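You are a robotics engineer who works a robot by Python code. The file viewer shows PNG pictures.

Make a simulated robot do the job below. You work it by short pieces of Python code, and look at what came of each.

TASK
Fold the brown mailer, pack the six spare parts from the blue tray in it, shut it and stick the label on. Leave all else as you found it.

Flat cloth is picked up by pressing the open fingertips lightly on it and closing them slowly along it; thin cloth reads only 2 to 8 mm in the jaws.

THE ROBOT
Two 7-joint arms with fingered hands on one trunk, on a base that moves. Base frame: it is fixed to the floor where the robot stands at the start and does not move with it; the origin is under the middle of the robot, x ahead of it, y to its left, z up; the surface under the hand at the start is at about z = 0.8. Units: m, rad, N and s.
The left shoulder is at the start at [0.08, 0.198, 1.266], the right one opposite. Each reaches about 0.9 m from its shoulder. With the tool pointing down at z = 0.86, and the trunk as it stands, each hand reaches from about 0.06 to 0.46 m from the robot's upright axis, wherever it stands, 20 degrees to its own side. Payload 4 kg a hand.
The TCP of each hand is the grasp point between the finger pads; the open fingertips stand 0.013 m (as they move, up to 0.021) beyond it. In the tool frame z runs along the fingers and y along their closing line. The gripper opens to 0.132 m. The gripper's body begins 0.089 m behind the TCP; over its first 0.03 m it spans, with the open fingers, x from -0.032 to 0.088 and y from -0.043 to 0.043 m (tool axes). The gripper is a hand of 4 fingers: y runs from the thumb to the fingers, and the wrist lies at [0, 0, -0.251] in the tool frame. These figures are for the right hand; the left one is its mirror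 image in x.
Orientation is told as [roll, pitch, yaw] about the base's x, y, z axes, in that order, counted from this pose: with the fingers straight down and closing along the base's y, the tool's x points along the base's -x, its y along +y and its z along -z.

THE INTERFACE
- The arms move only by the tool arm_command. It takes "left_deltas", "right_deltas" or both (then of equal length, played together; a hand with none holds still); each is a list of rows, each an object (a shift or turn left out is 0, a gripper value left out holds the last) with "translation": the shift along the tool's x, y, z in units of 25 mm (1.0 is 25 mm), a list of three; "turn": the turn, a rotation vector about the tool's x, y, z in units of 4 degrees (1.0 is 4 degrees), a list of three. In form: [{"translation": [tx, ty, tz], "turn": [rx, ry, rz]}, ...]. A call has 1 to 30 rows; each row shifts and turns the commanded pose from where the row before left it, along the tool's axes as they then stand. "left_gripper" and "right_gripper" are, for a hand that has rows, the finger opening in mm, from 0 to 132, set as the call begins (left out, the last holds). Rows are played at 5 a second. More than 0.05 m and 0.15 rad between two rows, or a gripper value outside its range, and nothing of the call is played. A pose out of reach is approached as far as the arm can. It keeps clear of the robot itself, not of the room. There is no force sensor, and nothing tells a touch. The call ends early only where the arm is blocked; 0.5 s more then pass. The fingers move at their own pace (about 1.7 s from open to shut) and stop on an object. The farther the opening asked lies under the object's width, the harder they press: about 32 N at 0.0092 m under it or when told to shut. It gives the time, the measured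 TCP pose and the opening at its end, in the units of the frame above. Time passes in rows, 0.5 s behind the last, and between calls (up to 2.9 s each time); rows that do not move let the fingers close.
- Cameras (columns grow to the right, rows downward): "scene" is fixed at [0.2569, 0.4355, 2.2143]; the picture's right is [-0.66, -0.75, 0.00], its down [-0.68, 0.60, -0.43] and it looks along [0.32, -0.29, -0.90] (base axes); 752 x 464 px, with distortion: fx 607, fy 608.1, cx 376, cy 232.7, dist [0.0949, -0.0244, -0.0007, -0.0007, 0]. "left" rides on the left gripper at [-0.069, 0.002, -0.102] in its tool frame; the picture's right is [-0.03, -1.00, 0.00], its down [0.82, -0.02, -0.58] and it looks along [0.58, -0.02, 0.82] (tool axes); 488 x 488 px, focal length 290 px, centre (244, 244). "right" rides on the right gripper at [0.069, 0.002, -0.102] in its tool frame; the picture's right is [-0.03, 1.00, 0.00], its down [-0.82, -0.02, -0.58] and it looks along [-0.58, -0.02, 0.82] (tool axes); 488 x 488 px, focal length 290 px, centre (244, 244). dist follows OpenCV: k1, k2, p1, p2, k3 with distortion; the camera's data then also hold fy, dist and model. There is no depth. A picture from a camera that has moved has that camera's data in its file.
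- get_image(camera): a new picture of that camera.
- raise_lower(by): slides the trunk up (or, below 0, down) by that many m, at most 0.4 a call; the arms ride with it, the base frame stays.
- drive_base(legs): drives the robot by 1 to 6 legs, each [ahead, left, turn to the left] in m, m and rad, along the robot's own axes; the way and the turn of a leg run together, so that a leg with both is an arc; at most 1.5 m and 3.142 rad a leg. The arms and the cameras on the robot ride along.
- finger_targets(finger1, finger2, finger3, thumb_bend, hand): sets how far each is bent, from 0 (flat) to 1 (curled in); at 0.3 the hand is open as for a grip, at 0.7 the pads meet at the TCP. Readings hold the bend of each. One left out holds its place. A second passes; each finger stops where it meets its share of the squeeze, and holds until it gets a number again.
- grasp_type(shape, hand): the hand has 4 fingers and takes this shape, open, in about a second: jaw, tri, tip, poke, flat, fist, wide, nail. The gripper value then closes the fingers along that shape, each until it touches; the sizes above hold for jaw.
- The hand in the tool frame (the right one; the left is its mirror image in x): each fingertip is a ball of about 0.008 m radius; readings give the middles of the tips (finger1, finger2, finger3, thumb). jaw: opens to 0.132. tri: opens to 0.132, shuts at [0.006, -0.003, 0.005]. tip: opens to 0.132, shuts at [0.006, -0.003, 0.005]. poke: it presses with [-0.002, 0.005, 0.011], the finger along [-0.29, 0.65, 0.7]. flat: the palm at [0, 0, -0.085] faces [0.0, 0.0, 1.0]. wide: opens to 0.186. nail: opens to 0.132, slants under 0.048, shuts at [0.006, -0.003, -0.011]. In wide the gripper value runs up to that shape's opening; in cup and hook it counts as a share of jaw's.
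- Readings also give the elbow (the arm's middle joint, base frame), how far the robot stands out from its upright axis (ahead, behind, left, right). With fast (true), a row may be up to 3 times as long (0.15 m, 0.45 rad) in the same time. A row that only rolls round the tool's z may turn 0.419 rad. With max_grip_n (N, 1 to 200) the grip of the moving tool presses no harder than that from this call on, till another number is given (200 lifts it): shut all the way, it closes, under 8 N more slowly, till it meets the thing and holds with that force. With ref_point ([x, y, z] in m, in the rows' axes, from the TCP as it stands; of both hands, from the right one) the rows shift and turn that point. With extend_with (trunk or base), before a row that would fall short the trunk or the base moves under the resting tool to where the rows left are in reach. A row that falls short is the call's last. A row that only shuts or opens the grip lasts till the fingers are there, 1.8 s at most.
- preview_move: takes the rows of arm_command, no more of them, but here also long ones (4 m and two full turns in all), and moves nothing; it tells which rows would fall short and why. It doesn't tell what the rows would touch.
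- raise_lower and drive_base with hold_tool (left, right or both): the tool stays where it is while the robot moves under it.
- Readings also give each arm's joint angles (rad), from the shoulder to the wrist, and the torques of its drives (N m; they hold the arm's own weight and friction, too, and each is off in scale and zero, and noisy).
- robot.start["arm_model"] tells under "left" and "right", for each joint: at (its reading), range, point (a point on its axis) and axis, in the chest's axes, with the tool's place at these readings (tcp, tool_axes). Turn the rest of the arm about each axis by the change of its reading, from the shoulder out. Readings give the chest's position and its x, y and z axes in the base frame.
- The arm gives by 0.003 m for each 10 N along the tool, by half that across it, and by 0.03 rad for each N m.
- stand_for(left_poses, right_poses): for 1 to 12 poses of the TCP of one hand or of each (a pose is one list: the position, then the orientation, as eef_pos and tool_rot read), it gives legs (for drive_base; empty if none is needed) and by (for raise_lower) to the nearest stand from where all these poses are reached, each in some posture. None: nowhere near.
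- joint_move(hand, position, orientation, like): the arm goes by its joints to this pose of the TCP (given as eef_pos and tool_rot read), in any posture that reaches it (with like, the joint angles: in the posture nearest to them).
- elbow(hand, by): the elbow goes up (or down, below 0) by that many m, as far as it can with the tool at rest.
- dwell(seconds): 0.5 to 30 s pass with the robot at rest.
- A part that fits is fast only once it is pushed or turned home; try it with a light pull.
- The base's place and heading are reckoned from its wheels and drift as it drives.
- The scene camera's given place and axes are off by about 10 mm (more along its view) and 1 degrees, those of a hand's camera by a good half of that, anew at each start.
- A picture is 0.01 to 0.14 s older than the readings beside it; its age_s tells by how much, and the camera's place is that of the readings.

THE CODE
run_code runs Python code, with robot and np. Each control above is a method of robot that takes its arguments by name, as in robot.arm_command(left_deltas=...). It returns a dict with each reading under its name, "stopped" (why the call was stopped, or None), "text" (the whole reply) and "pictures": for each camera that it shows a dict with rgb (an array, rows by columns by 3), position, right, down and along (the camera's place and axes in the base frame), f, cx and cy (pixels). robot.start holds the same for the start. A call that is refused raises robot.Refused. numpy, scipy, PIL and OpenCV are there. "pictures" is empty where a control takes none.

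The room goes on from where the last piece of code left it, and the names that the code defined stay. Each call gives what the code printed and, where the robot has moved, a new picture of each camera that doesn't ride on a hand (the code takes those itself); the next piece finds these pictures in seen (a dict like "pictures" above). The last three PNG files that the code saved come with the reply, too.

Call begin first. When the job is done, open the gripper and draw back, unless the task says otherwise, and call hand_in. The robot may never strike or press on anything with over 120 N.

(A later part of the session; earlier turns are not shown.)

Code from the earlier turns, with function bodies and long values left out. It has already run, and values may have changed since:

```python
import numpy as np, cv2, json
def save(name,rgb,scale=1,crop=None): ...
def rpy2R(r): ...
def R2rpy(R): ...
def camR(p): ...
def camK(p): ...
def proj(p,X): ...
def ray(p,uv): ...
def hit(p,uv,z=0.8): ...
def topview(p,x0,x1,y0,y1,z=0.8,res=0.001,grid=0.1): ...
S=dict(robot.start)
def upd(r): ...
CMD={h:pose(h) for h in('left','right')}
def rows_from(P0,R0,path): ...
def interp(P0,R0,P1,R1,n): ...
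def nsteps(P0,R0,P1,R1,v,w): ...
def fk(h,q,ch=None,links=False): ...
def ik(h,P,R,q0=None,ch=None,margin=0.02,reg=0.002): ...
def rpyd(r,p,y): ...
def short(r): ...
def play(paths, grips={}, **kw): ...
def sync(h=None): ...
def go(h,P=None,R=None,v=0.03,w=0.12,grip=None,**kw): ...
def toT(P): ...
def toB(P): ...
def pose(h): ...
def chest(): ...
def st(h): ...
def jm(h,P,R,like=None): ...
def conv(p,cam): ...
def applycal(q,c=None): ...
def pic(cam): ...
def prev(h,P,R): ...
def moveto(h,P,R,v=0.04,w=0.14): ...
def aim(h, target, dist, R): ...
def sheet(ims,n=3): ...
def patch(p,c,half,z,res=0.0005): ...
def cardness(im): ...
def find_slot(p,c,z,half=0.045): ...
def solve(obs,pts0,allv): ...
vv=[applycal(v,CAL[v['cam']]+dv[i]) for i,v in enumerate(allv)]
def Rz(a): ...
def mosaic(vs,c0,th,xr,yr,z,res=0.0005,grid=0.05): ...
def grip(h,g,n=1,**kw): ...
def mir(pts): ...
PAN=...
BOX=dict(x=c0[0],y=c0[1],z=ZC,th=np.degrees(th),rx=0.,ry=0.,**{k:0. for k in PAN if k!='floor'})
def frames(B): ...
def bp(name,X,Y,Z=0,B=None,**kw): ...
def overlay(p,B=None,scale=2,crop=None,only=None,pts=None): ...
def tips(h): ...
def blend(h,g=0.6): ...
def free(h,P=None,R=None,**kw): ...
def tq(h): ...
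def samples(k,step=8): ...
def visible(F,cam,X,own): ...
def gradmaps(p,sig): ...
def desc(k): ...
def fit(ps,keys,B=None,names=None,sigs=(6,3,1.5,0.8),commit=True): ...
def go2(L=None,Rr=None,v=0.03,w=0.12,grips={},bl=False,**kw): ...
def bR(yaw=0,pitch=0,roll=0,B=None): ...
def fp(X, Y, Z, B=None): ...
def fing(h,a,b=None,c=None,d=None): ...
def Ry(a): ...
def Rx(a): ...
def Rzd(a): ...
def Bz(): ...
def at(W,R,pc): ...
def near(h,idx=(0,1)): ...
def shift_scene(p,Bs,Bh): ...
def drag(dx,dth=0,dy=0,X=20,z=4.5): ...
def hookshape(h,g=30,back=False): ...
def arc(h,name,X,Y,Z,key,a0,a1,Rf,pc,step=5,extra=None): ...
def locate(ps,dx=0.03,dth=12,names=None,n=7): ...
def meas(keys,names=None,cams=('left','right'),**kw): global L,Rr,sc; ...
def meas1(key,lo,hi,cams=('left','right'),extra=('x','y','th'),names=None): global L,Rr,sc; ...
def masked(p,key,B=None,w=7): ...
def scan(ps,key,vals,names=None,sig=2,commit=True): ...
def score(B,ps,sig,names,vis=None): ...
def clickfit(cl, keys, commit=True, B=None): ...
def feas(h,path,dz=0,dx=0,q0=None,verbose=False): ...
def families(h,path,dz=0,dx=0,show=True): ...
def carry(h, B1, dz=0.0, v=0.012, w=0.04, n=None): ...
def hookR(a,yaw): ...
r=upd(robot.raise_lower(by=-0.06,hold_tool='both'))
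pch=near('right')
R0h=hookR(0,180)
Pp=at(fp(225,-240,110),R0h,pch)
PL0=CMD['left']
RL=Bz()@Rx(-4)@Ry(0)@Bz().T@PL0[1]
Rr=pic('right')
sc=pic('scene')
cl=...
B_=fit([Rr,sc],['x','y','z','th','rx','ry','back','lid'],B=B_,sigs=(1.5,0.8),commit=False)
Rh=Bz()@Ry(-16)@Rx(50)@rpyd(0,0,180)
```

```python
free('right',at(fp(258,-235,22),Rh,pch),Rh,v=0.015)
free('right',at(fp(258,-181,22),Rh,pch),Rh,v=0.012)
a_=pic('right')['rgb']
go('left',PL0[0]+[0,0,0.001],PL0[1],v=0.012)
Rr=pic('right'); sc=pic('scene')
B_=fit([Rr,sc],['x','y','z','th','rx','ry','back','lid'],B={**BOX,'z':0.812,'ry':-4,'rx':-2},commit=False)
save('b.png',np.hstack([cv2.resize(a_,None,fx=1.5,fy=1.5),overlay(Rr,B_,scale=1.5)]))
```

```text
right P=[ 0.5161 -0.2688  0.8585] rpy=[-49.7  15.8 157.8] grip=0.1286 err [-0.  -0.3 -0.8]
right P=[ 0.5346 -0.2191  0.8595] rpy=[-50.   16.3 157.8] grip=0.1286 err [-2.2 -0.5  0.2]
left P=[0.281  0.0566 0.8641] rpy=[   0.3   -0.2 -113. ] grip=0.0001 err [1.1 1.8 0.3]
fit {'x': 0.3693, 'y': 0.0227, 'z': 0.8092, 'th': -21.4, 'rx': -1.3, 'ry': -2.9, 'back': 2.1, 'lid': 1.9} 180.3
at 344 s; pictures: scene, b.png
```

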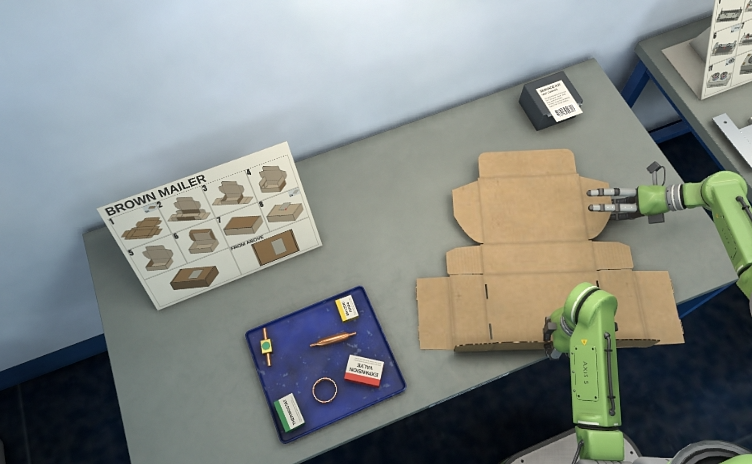

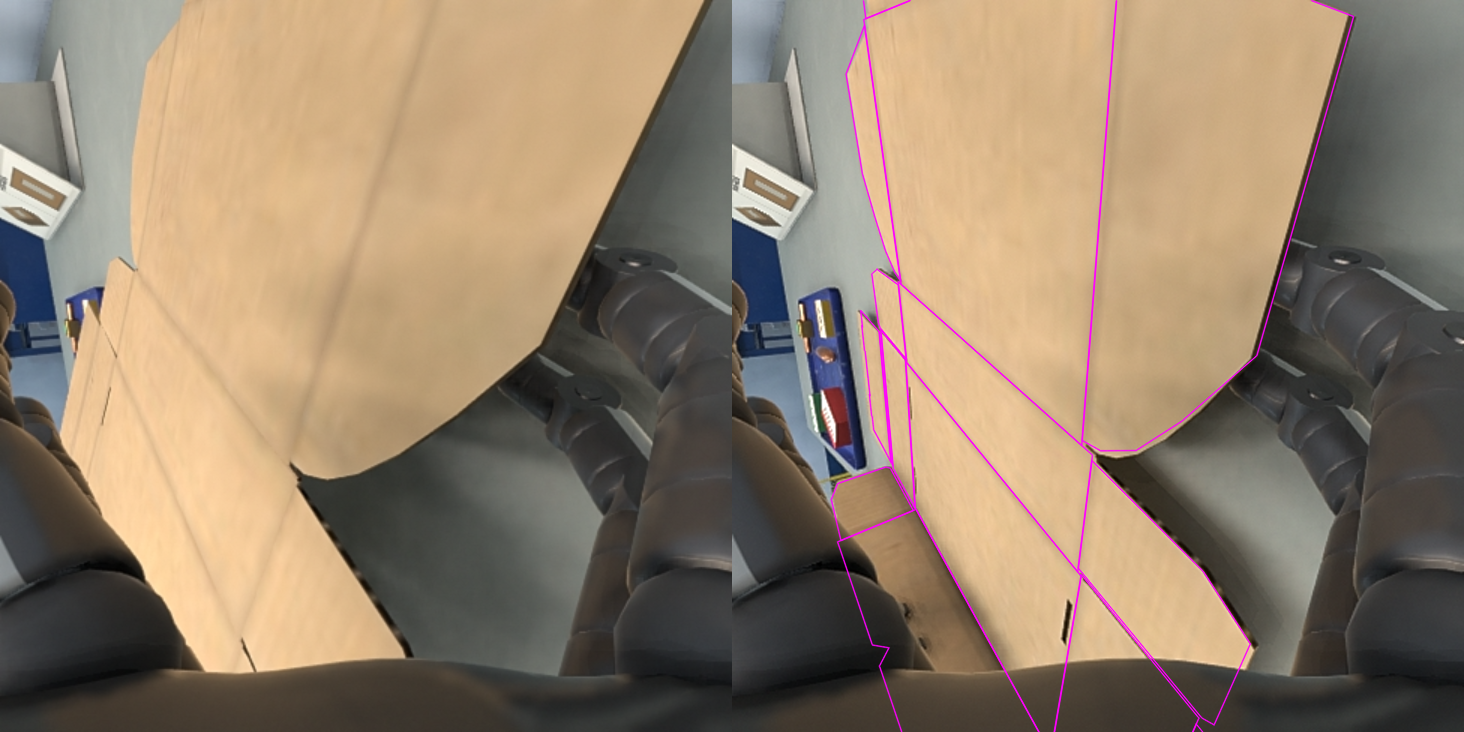

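```python
grip('left',70,4,max_grip_n=200)
go('left',CMD['left'][0]+[0,0,0.06],v=0.015); blend('left')
Rp=Bz()@Rx(-25)@rpyd(0,0,-90)
grip('left',112,3)
def lowtips(h,R,n=2):
    f=np.array(S[h+'_fingertips']); i=np.argsort((f@R.T)[:,2])[:n]; return f[i].mean(0)
pp=lowtips('left',Rp); print(pp)
free('left',at(fp(-5,0,100),Rp,pp),Rp,v=0.025)
free('left',at(fp(-5,0,35),Rp,pp),Rp,v=0.02)
go('left',at(fp(-5,0,2),Rp,pp),Rp,v=0.006); print(tq('left'),tips('left')[:,2])
Rr=pic('right'); sc=pic('scene'); BOX.update(back=10.,lid=2.,dR=2.)
fit([Rr,sc],['x','y','th','back','lid','dR'])
def hookpath(a0,a1,step=5):
    path=[]
    for a in np.linspace(a0,a1,int(abs(a1-a0)/step)+2)[1:]:
        k=min(1,a/45); R=Bz()@Ry(-(12+0.6*a))@Rx(50)@rpyd(0,0,180)
        path.append((at(bp('dR',258,-182,-11,back=a,lid=8*k,dR=8*k),R,pch),R))
    return path
play({'right':hookpath(8,45)}); print(tq('right'))
Rr=pic('right'); sc=pic('scene'); BOX.update(back=43.,lid=8.,dR=8.)
fit([Rr,sc],['x','y','th','back','lid','dR'])
save('a.png',overlay(sc,scale=3,crop=(390,130,720,430))); save('b.png',overlay(Rr,scale=2))
```

```text
left P=[0.2802 0.0555 0.9236] rpy=[   0.3   -0.1 -113.1] grip=0.0701 err [ 0.3  0.7 -0.2]
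[0.0178 0.0001 0.0056]
left P=[0.3583 0.0105 0.9153] rpy=[  -0.2  -25.3 -112.3] grip=0.1115 err [0.3 0.3 0.7]
left P=[0.3587 0.0093 0.8492] rpy=[   0.2  -24.9 -112.5] grip=0.1115 err [ 0.8 -0.9 -0.4]
left P=[0.3602 0.0111 0.8236] rpy=[   0.2  -24.5 -112.4] grip=0.1115 err [2.2 0.9 7. ]
[ 0.23  7.24  5.64  2.28 -0.78 -0.35 -0.16] [0.826  0.8119 0.8112 0.8255]
fit {'x': 0.3677, 'y': 0.0268, 'th': -21.4, 'back': 7.5, 'lid': 2.4, 'dR': 8.1} 181.3
[-0.6   7.16 13.01  6.57  1.67  0.66  0.  ]
fit {'x': 0.3676, 'y': 0.0276, 'th': -21.3, 'back': 38.2, 'lid': 8.2, 'dR': 29.8} 175.7
at 357 s; pictures: scene, a.png, b.png
```

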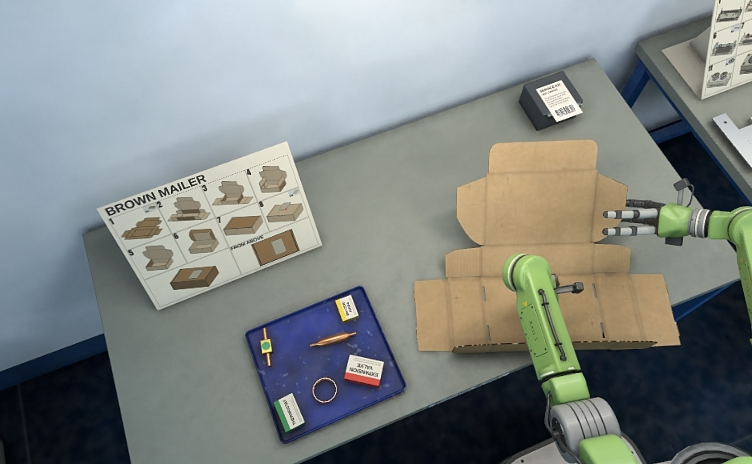

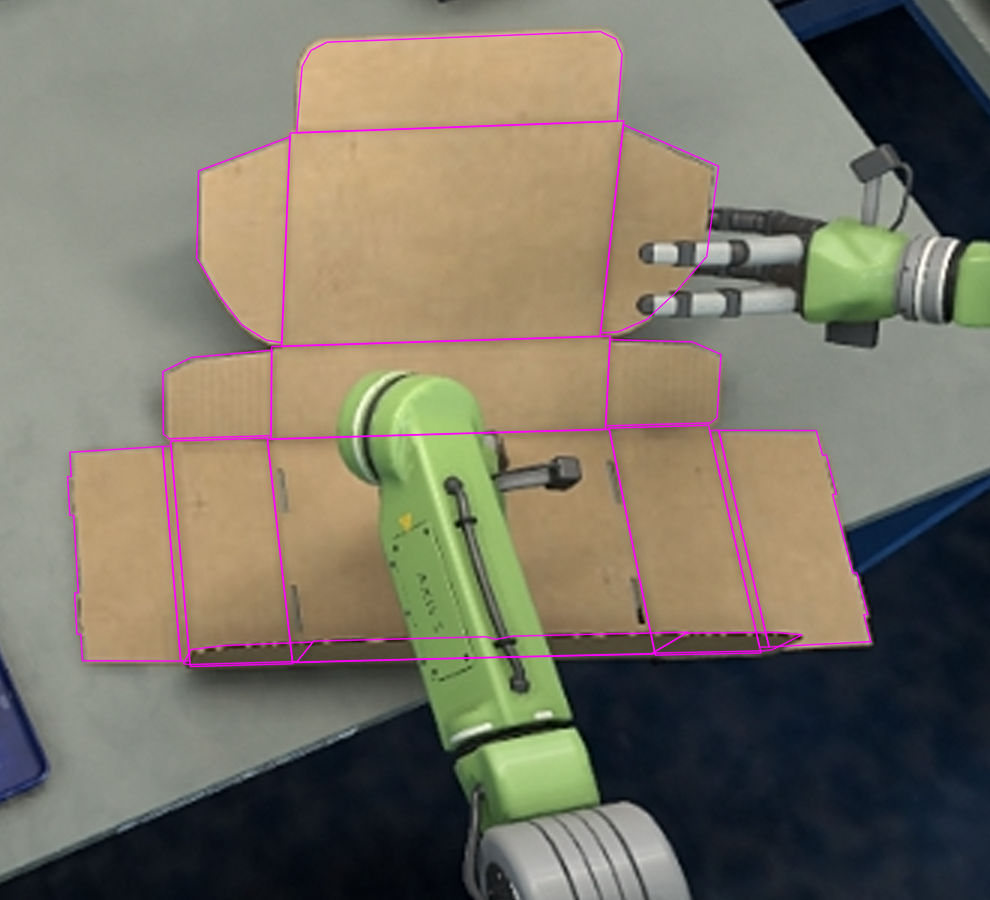

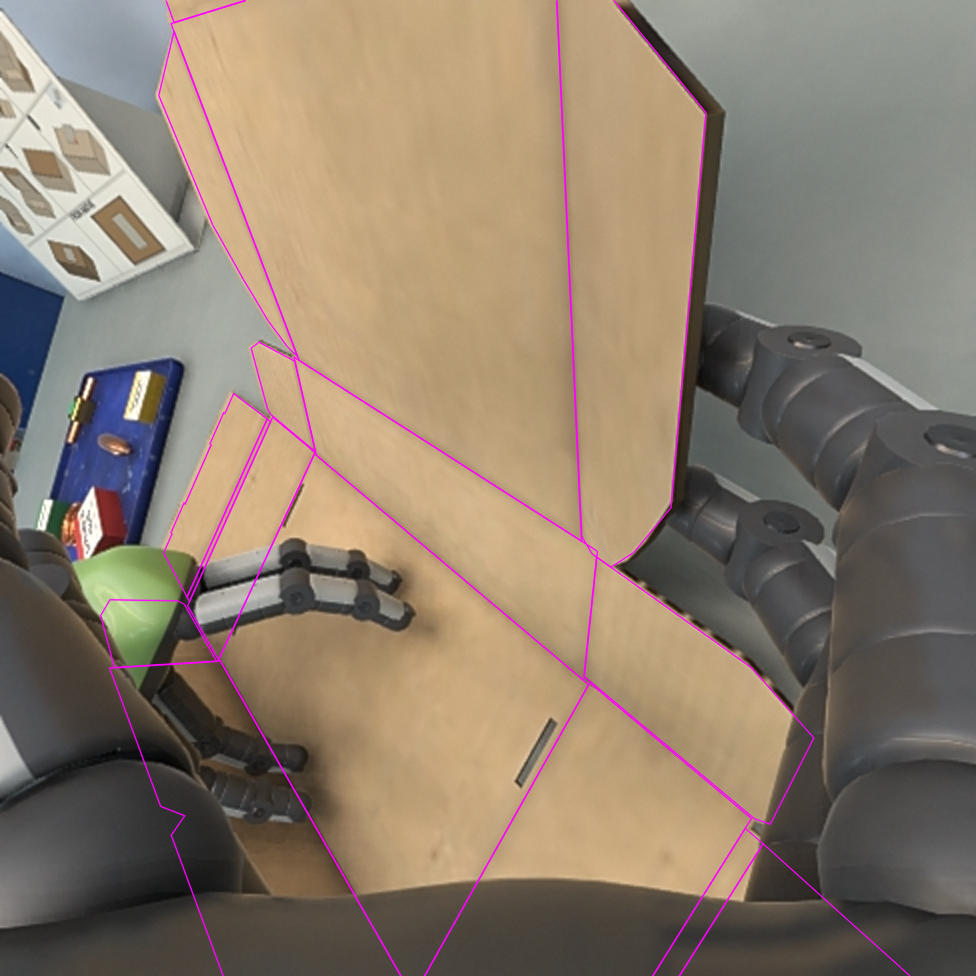

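```python
def hookpose(a,Y=-168,dR=24,lid=9,tilt=60,X=255):
    R=Bz()@Ry(-(14+0.62*a))@Rx(tilt)@rpyd(0,0,180)
    return at(bp('dR',X,Y,-11,back=a,lid=lid,dR=dR),R,pch),R
go('right',*hookpose(38),v=0.006,w=0.04)
ims=[pic('right')['rgb']]
path=[hookpose(a) for a in np.arange(42,75,4)]; print(feas('right',path)[0])
play({'right':path}); print(tq('right'),S['right_joint angles'])
Rr=pic('right'); sc=pic('scene'); BOX.update(back=72.,lid=9.,dR=26.)
fit([Rr,sc],['x','y','th','back','lid','dR'])
save('a.png',overlay(sc,scale=3,crop=(390,130,720,430))); save('b.png',np.hstack([cv2.resize(ims[0],None,fx=1.5,fy=1.5),overlay(Rr,scale=1.5)]))
```

```text
right P=[ 0.481  -0.1802  0.9498] rpy=[-60.   37.6 158.5] grip=0.1272 err [-0.8 -0.6  1.1]
6.975323130709489e-07
[-1.05  2.56  9.99  5.77  1.26  0.41  0.03] [0.412, -0.693, 0.841, 1.48, 1.663, -1.389, 1.037]
fit {'x': 0.368, 'y': 0.0256, 'th': -21.4, 'back': 36.8, 'lid': 46.3, 'dR': 27.8} 101.5
at 361 s; pictures: scene, a.png, b.png
```

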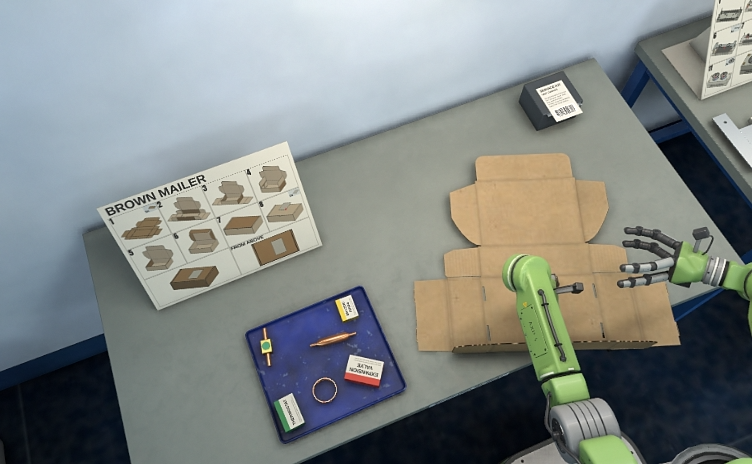

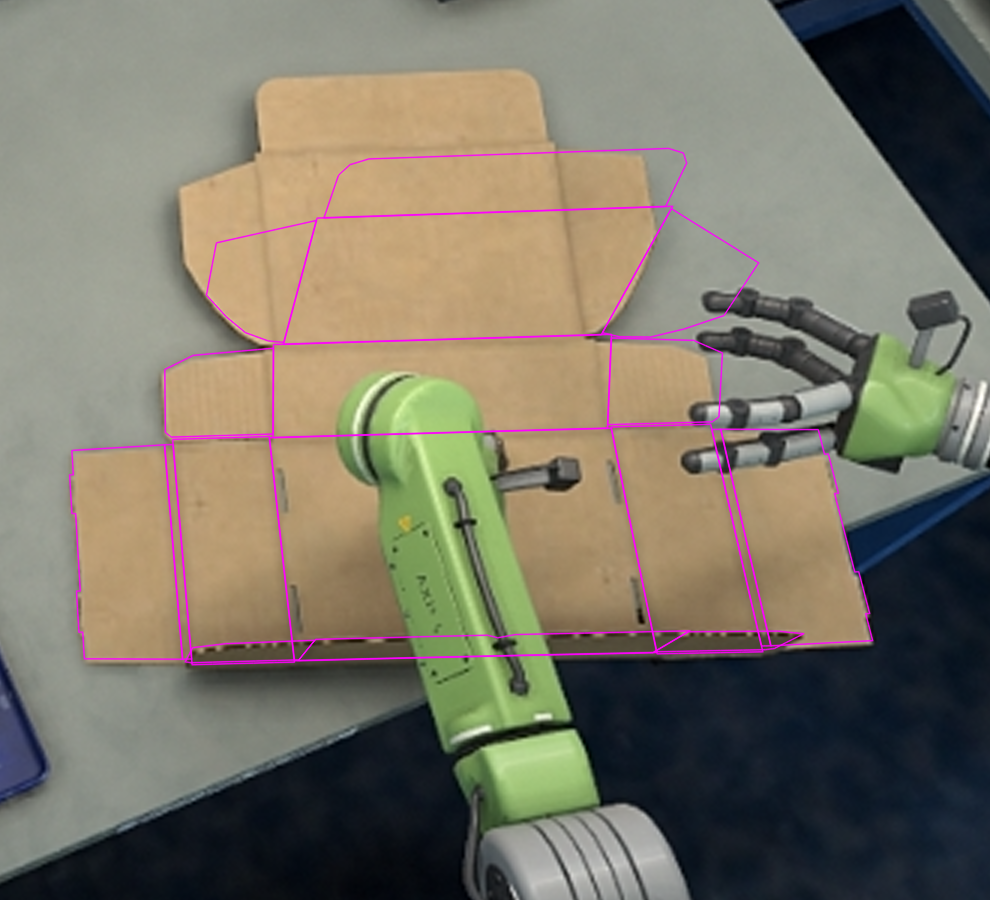

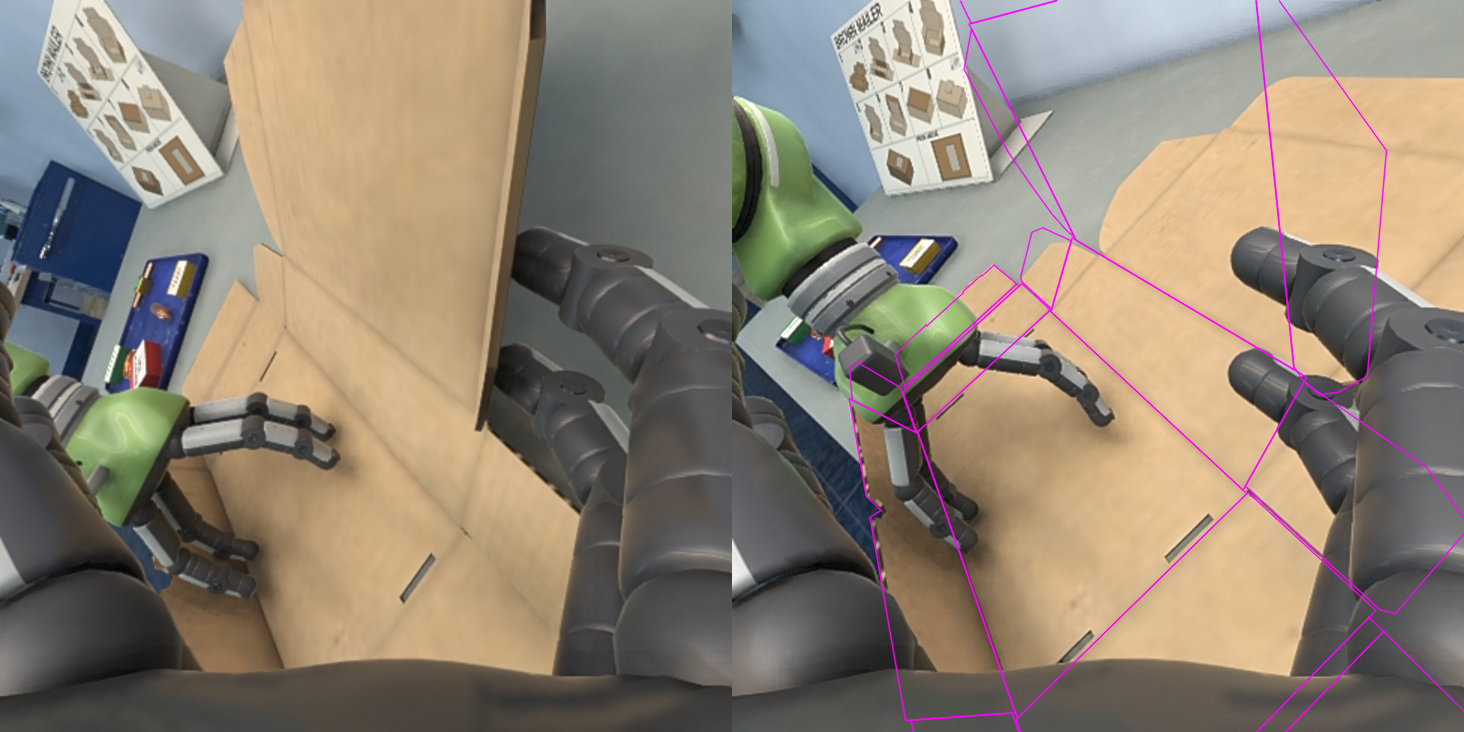

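```python
BOX.update(back=12.,lid=0.,dR=30.)
scan([sc,Rr],'back',np.arange(0,30,1.),names=['back','lid','tuck','dL','eBL','eBR']); scan([sc],'dR',np.arange(0,70,2.))
fit([Rr,sc],['x','y','th','back','lid','dR'],sigs=(2,1))
save('a.png',overlay(sc,scale=3,crop=(390,130,720,430))); save('b.png',overlay(Rr,scale=1.5))
```

```text
back peaks [(6.0, np.float64(70.3)), (20.0, np.float64(29.9))]
dR peaks [(14.0, np.float64(7.5))]
fit {'x': 0.3682, 'y': 0.0261, 'th': -21.3, 'back': 8.0, 'lid': -2.7, 'dR': 19.6} 164.9
at 361 s; pictures: a.png, b.png
```

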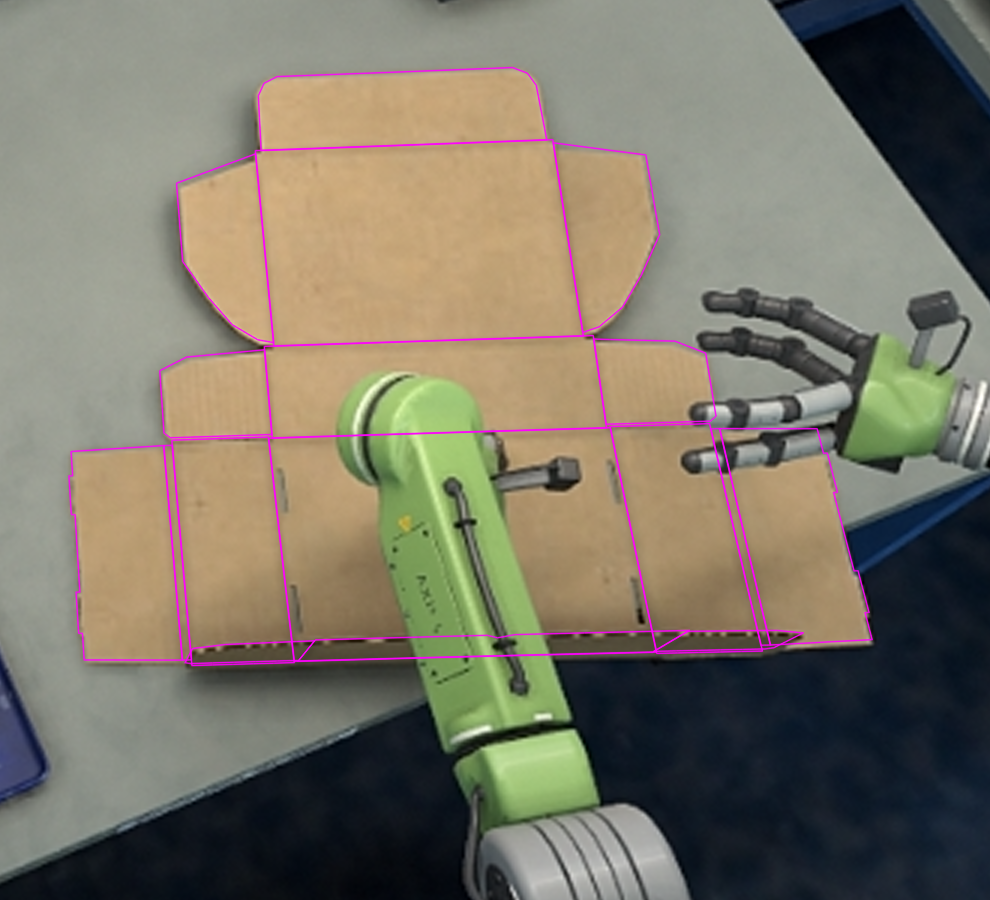

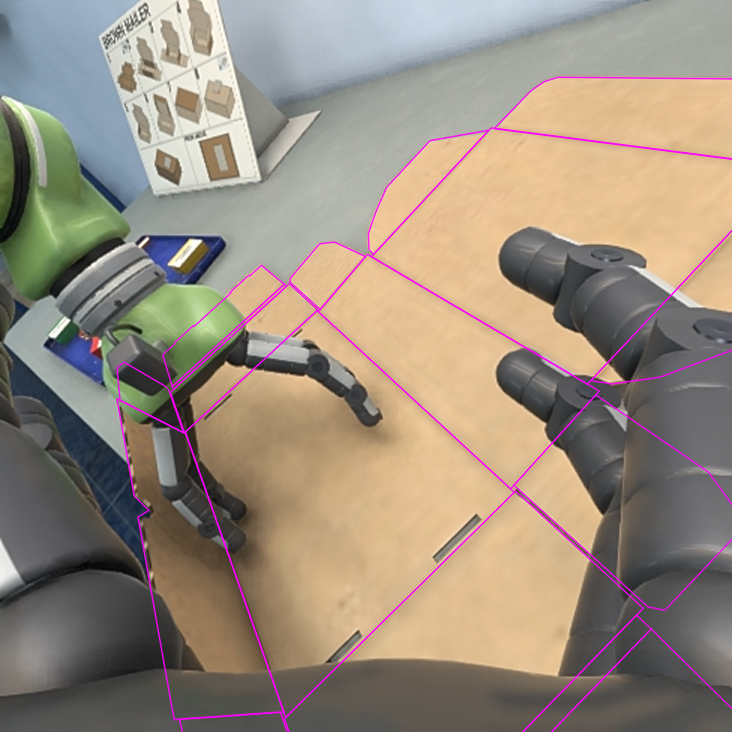

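```python
def toolray(p,uv,xpl):
    P,R=p['tool']; o=R.T@(p['position']-P); d=R.T@ray(p,uv)[0]; return o+d*(xpl-o[0])/d[0]
v0=vv[0]
for nm,uv in(('0.3 PIP',(38,548)),('0.3 DIP',(87,429)),('0.3 DIP r',(880,455)),('shut PIP',(210,515)),('shut DIP',(350,420)),('shut DIP r',(572,440)),('60 PIP',(70,540)),('60 DIP',(208,426)),('60 DIP r',(729,447))):
    print(nm,toolray(v0,np.array(uv)/2,-0.029))
print('far DIP',toolray(v0,np.array((153,578))/2,0.007))
```

```text
0.3 PIP [-0.029   0.0567 -0.0496]
0.3 DIP [-0.029   0.0675 -0.0193]
0.3 DIP r [-0.029  -0.067  -0.0221]
shut PIP [-0.029   0.0377 -0.0421]
shut DIP [-0.029   0.0238 -0.0141]
shut DIP r [-0.029  -0.0152 -0.0194]
60 PIP [-0.029   0.0536 -0.0479]
60 DIP [-0.029   0.0477 -0.0174]
60 DIP r [-0.029  -0.0419 -0.0206]
far DIP [ 0.007   0.0679 -0.0183]
at 361 s; pictures: none, as the robot has not moved
```

```python
def rodpose(a,X=250,Y=-113,lid=8,Z=-11,rho=None,off=None,tilt=78):
    rho=min(a+lid*0.5,a*0.9+6) if rho is None else rho; off=-15+25*min(1,a/90) if off is None else off
    R=Bz()@Ry(-rho)@Rzd(off)@Rx(tilt)@rpyd(0,0,180)
    return at(bp('lid',X,Y,Z,back=a,lid=lid),R,pch),R
path=[rodpose(a,X=250-0.25*a) for a in np.arange(5,130,8)]
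for dz in(0,-0.04,-0.08):
    w,Q=feas('right',interp(*CMD['right'],*path[0],8)+path,dz); print(dz,round(w,4),Q[8].round(2),Q[16].round(2),Q[-1].round(2))
```

```text
0 0.1535 [ 0.35  0.83 -0.21  0.28  2.04 -1.47  1.18] [ 0.38  1.02 -0.4   0.08  2.2  -1.91  0.12] [ 0.36  0.69 -0.4   0.08  2.47 -2.02 -1.06]
-0.04 0.0 [ 0.35  0.4   0.35  0.39  1.96 -1.48  1.45] [ 0.37 -0.34  0.78  1.14  1.93 -1.68  0.91] [ 0.35 -0.63  0.53  1.43  2.04 -1.53 -0.31]
-0.08 0.0002 [ 0.35  0.24  0.55  0.52  1.91 -1.49  1.62] [ 0.37 -0.38  0.85  1.22  1.93 -1.71  1.03] [ 0.35 -0.69  0.59  1.55  2.   -1.53 -0.19]
at 361 s; pictures: none, as the robot has not moved
```

```python
go('left',at(fp(-5,0,25),Rp,pp),Rp,v=0.008); blend('left')
r=upd(robot.raise_lower(by=-0.055,hold_tool='both')); short(r); sync(); print(chest()[0],st('left'),st('right'))
upd(robot.finger_targets(finger3=0.35,thumb_bend=0.35,hand='right'))
Rp=Bz()@Rx(-25)@rpyd(0,0,-90)
go('left',at(fp(-5,0,2),Rp,pp),Rp,v=0.006); print(tq('left'))
P_,R_=rodpose(5)
free('right',at(fp(190,-250,110),R_,pch),R_,v=0.025)
free('right',at(fp(250,-225,30),R_,pch),R_,v=0.02)
free('right',at(fp(250,-200,13),R_,pch),R_,v=0.01); print(tq('right'),tips('right'),S['right_joint angles'])
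Rr=pic('right'); save('b.png',overlay(Rr,scale=2))
```

```text
left P=[0.3592 0.0183 0.8391] rpy=[   0.1  -25.1 -112.4] grip=0.1103 err [ 1.1  3.1 -0.5]
  !! right hand out of reach, approached as far as the arm can: row 1
[-0.1074 -0.0031  1.3138] left P=[0.3597 0.0177 0.8383] rpy=[   0.1  -25.1 -112.4] grip=0.1109 right P=[ 0.3915 -0.1422  0.9812] rpy=[-59.9  59.8 158.4] grip=0.1256
left P=[0.3596 0.0153 0.8252] rpy=[   0.2  -24.8 -111.4] grip=0.1112 err [1.2 0.3 8.6]
[-0.65  8.22  5.88  1.94 -0.32 -0.2   0.  ]
right P=[ 0.4465 -0.2692  0.9573] rpy=[-80.3   8.7 145.2] grip=0.0914 err [-3.9  0.6  1.8]
right P=[ 0.5175 -0.2696  0.877 ] rpy=[-79.9   8.8 145.1] grip=0.0914 err [ 2.1 -1.3  1.5]
right P=[ 0.526  -0.248   0.8598] rpy=[-79.9   8.9 145.1] grip=0.0914 err [ 1.5 -3.   1.3]
[-1.46 11.44  9.83  3.7   0.42 -0.06 -0.02] [[ 0.5474 -0.2601  0.821 ]
 [ 0.5154 -0.2437  0.8161]
 [ 0.5135 -0.2182  0.9197]
 [ 0.5418 -0.2392  0.9254]] [0.539, 0.44, 0.302, 0.407, 1.963, -1.696, 1.525]
at 373 s; pictures: scene, b.png
```

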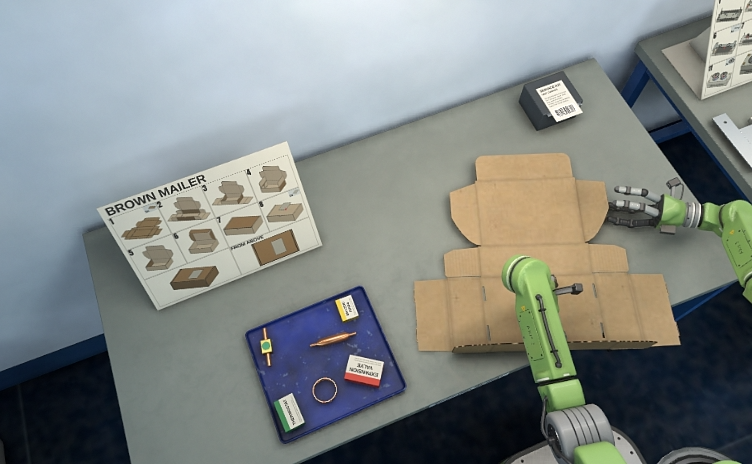

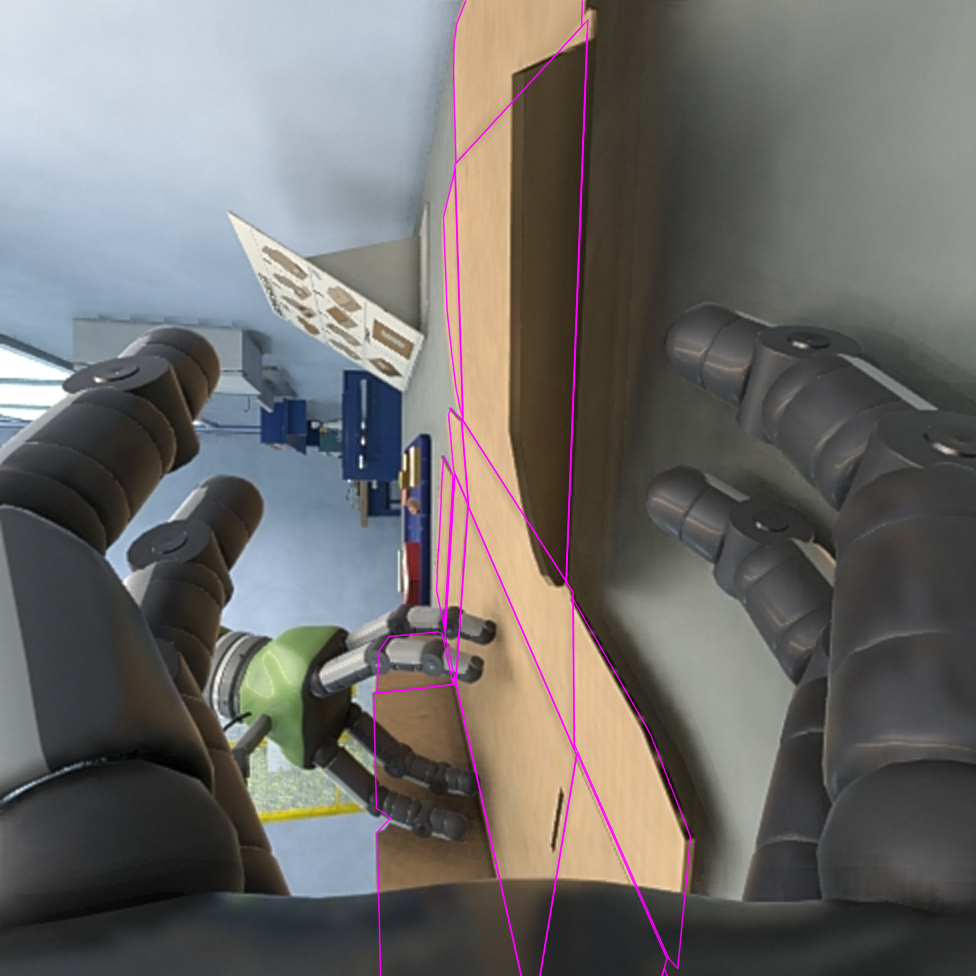

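```python
BOX['dR']=33.
go('right',at(fp(250,-111,13),R_,pch),R_,v=0.012)
ims=[pic('right')['rgb']]
play({'right':[rodpose(a,X=250-0.3*a,Y=-111) for a in np.arange(8,57,4)]}); print(tq('right'))
Rr=pic('right'); sc=pic('scene'); BOX.update(back=54.,lid=8.)
fit([Rr,sc],['x','y','th','back','lid','dR'])
save('a.png',overlay(sc,scale=3,crop=(390,130,720,430))); save('b.png',np.hstack([cv2.resize(ims[0],None,fx=1.5,fy=1.5),overlay(Rr,scale=1.5)]))
```

```text
right P=[ 0.5597 -0.1625  0.8631] rpy=[-79.9   9.  145. ] grip=0.0919 err [ 3.  -0.5  4.6]
[-1.02  7.22 10.2   5.21  1.48 -0.15  0.11]
fit {'x': 0.3669, 'y': 0.0251, 'th': -20.9, 'back': 56.5, 'lid': 5.0, 'dR': 37.4} 154.5
at 378 s; pictures: scene, a.png, b.png
```

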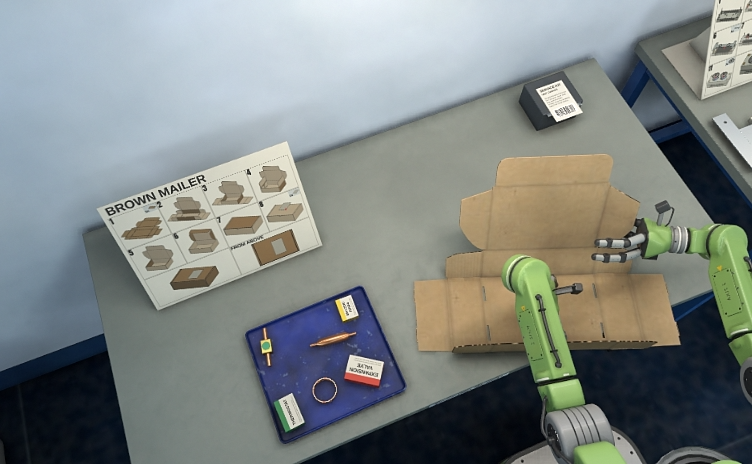

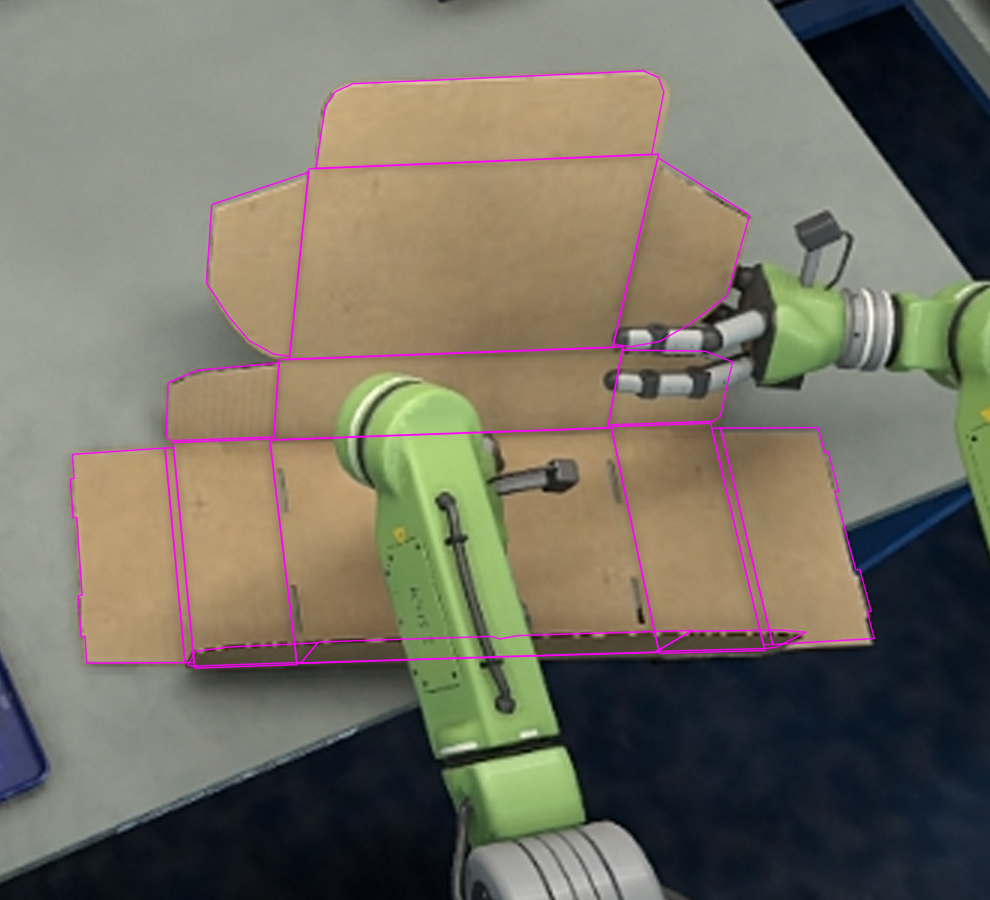

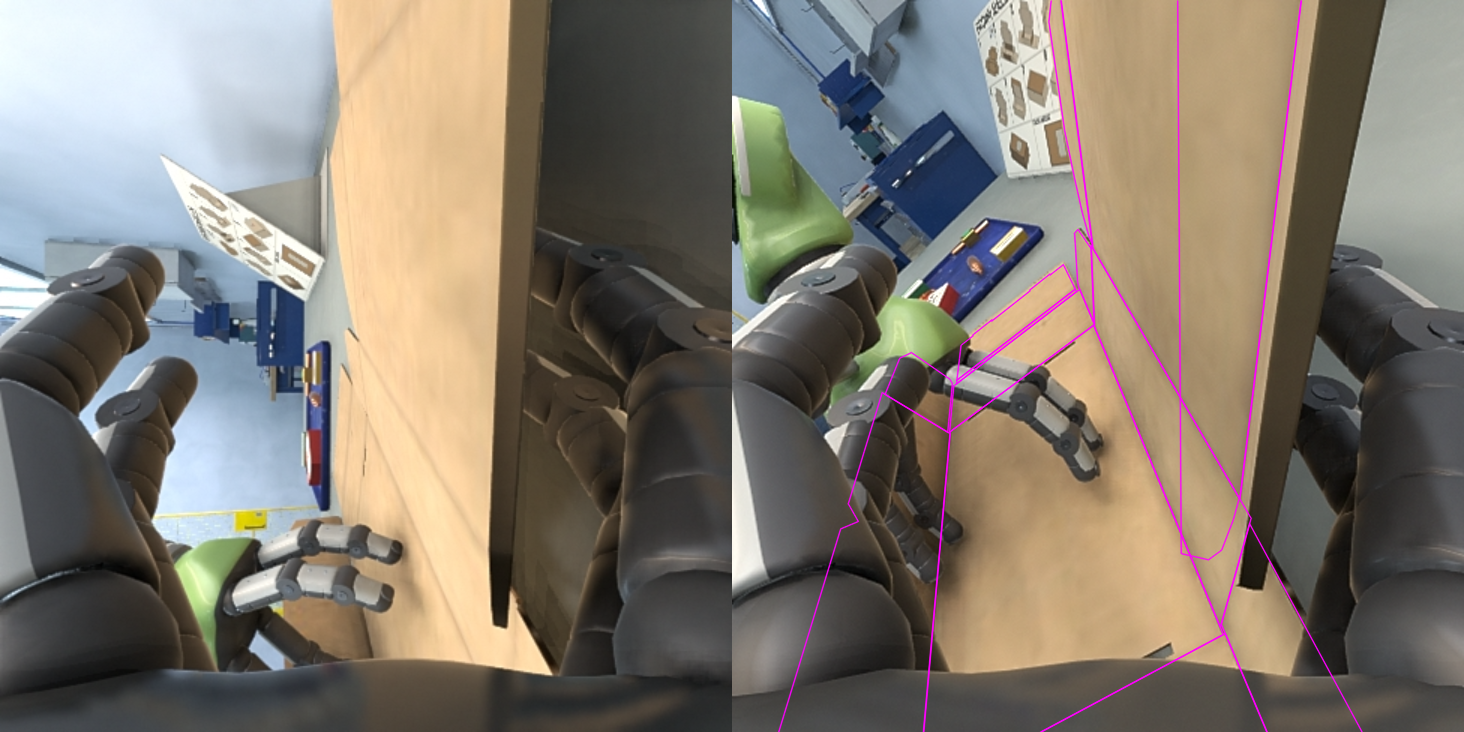

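```python
play({'right':[rodpose(a,X=250-0.3*a,Y=-111,lid=6) for a in np.arange(60,89,4)]}); print(tq('right'))
Rr=pic('right'); sc=pic('scene'); BOX.update(back=88.,lid=6.); fit([Rr,sc],['x','y','th','back','lid'],names=[k for k in PAN if k!='dR'])
save('c.png',overlay(sc,scale=3,crop=(390,130,720,430)))
play({'right':[rodpose(a,X=250-0.3*a,Y=-111,lid=0) for a in np.arange(88,38,-6)]})
Rr=pic('right'); sc=pic('scene'); BOX.update(back=52.,lid=0.); scan([sc],'back',np.arange(35,70,1.),names=['back','lid','tuck','dL','eBL','eBR']); fit([Rr,sc],['x','y','th','back','lid'],names=[k for k in PAN if k!='dR'],sigs=(2,1))
go('left',at(fp(-5,0,40),Rp,pp),Rp,v=0.01); blend('left')
Rp2=Bz()@Rx(-22)@rpyd(0,0,-90)
print(feas('left',interp(*CMD['left'],at(fp(-3,282,40),Rp2,pp),Rp2,8)+[(at(fp(-3,282,2),Rp2,pp),Rp2)]))
save('a.png',overlay(sc,scale=3,crop=(390,130,720,430)))
```

```text
[-0.64  2.74  8.34  4.51  1.17 -0.16  0.06]
fit {'x': 0.3698, 'y': 0.0276, 'th': -21.3, 'back': 105.2, 'lid': -16.1} 70.7
back peaks [(46.0, np.float64(34.8))]
fit {'x': 0.367, 'y': 0.0278, 'th': -21.4, 'back': 44.6, 'lid': -0.1} 103.0
left P=[0.3571 0.0167 0.8579] rpy=[  -0.2  -24.9 -111.3] grip=0.1109 err [-0.2 -0.1  3.3]
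(np.float64(4.0642402929140534e-05), array([[-0.1102, -0.0927,  0.9201,  0.9449,  1.3213, -2.3713,  0.7385],
       [-0.0376, -0.0475,  0.9011,  0.909 ,  1.3328, -2.4067,  0.6894],
       [ 0.0314,  0.0106,  0.871 ,  0.8688,  1.3366, -2.4337,  0.6362],
       [ 0.0966,  0.0818,  0.828 ,  0.8258,  1.3318, -2.4506,  0.5778],
       [ 0.1578,  0.1665,  0.7698,  0.7811,  1.3171, -2.4557,  0.5129],
       [ 0.2148,  0.2655,  0.6942,  0.7352,  1.2911, -2.4468,  0.4397],
       [ 0.2677,  0.3805,  0.5984,  0.687 ,  1.2523, -2.4209,  0.3562],
       [ 0.3168,  0.5156,  0.4782,  0.6334,  1.198 , -2.3733,  0.2588],
       [ 0.3168,  0.5847,  0.311 ,  0.6377,  1.0881, -2.2187,  0.1272]]))
at 384 s; pictures: scene, c.png, a.png
```

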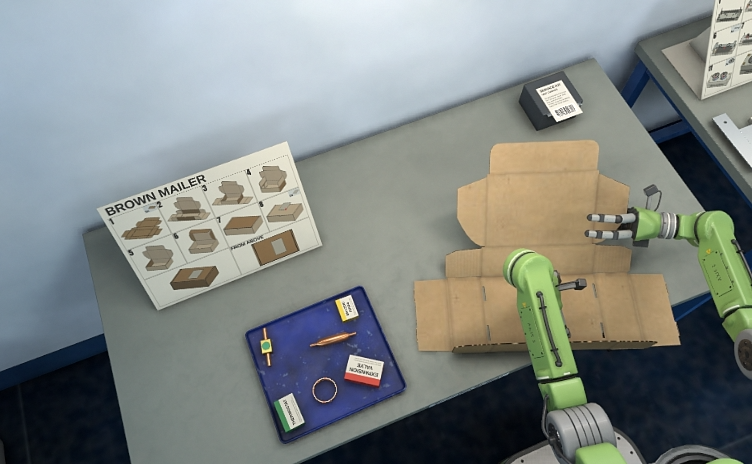

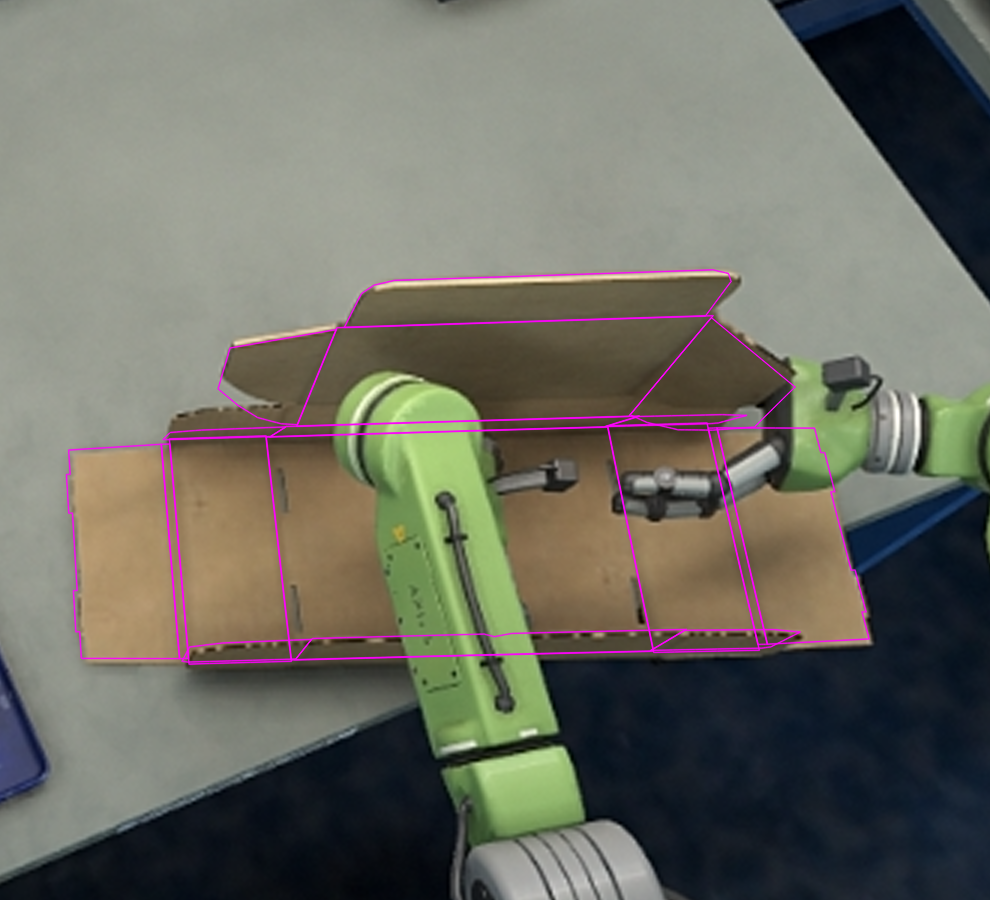

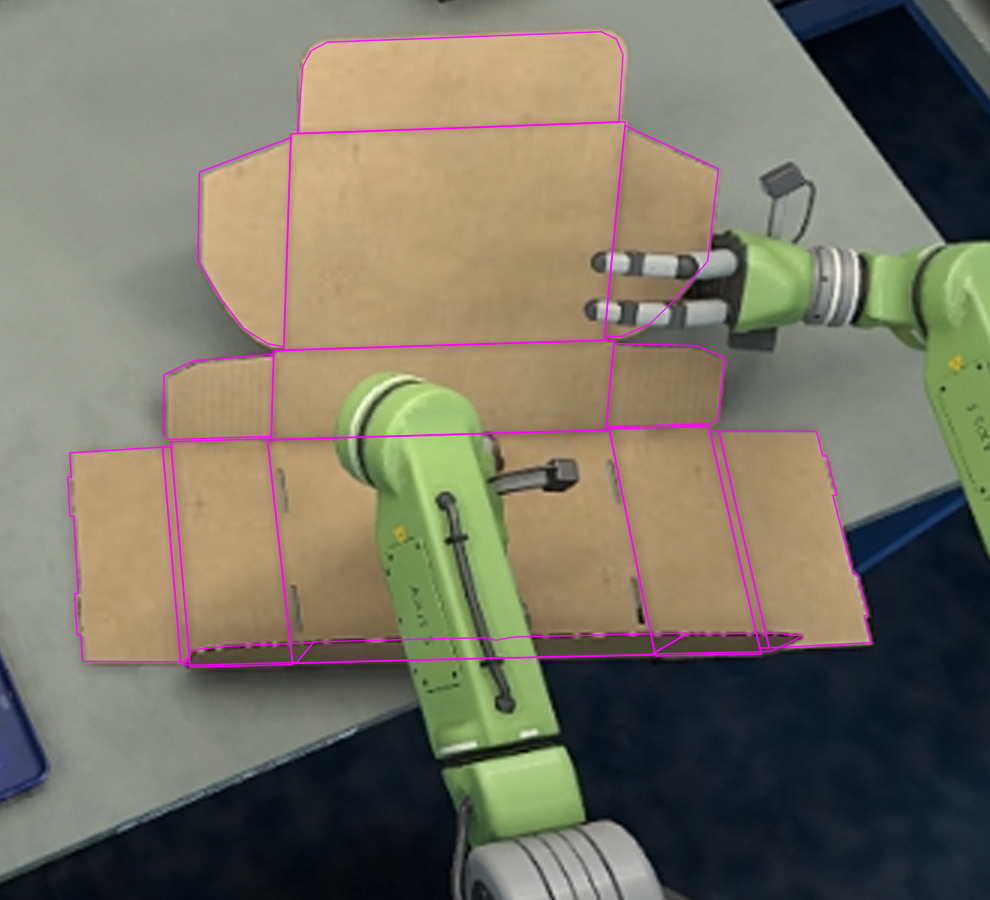

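```python
free('left',at(fp(-3,282,40),Rp2,pp),Rp2,v=0.035)
go('left',at(fp(-3,282,0),Rp2,pp),Rp2,v=0.008); print(tq('left'),tips('left')[:,2])
NB=[k for k in PAN if k!='dR']
def rod2(a,lid): return rodpose(a,X=max(218,250-0.3*a),Y=-111,lid=lid,rho=min(a+lid*0.5,a*0.85+10))
play({'right':[rod2(a,min(6,(a-40)*0.15)) for a in np.arange(44,101,4)]}); print(tq('right'))
L=pic('left'); sc=pic('scene'); BOX.update(back=100.,lid=6.); fit([L],['x','y','th','back','lid'],names=NB)
save('c.png',overlay(L,scale=2)); save('a.png',overlay(sc,scale=3,crop=(390,130,720,430)))
```

```text
left P=[0.4602 0.2783 0.8519] rpy=[  -0.2  -22.5 -111.6] grip=0.1109 err [-1.3  0.2 -2. ]
left P=[0.4647 0.2785 0.8227] rpy=[   0.5  -21.1 -111.3] grip=0.1116 err [3.2 0.4 8.8]
[ 1.37 10.54  4.68  1.63 -1.24  0.17 -0.1 ] [0.8243 0.812  0.8118 0.8231]
[-0.86  1.9   7.81  4.39  1.08 -0.16  0.1 ]
fit {'x': 0.3676, 'y': 0.0269, 'th': -21.3, 'back': 109.0, 'lid': 11.1} 27.1
at 391 s; pictures: scene, c.png, a.png
```

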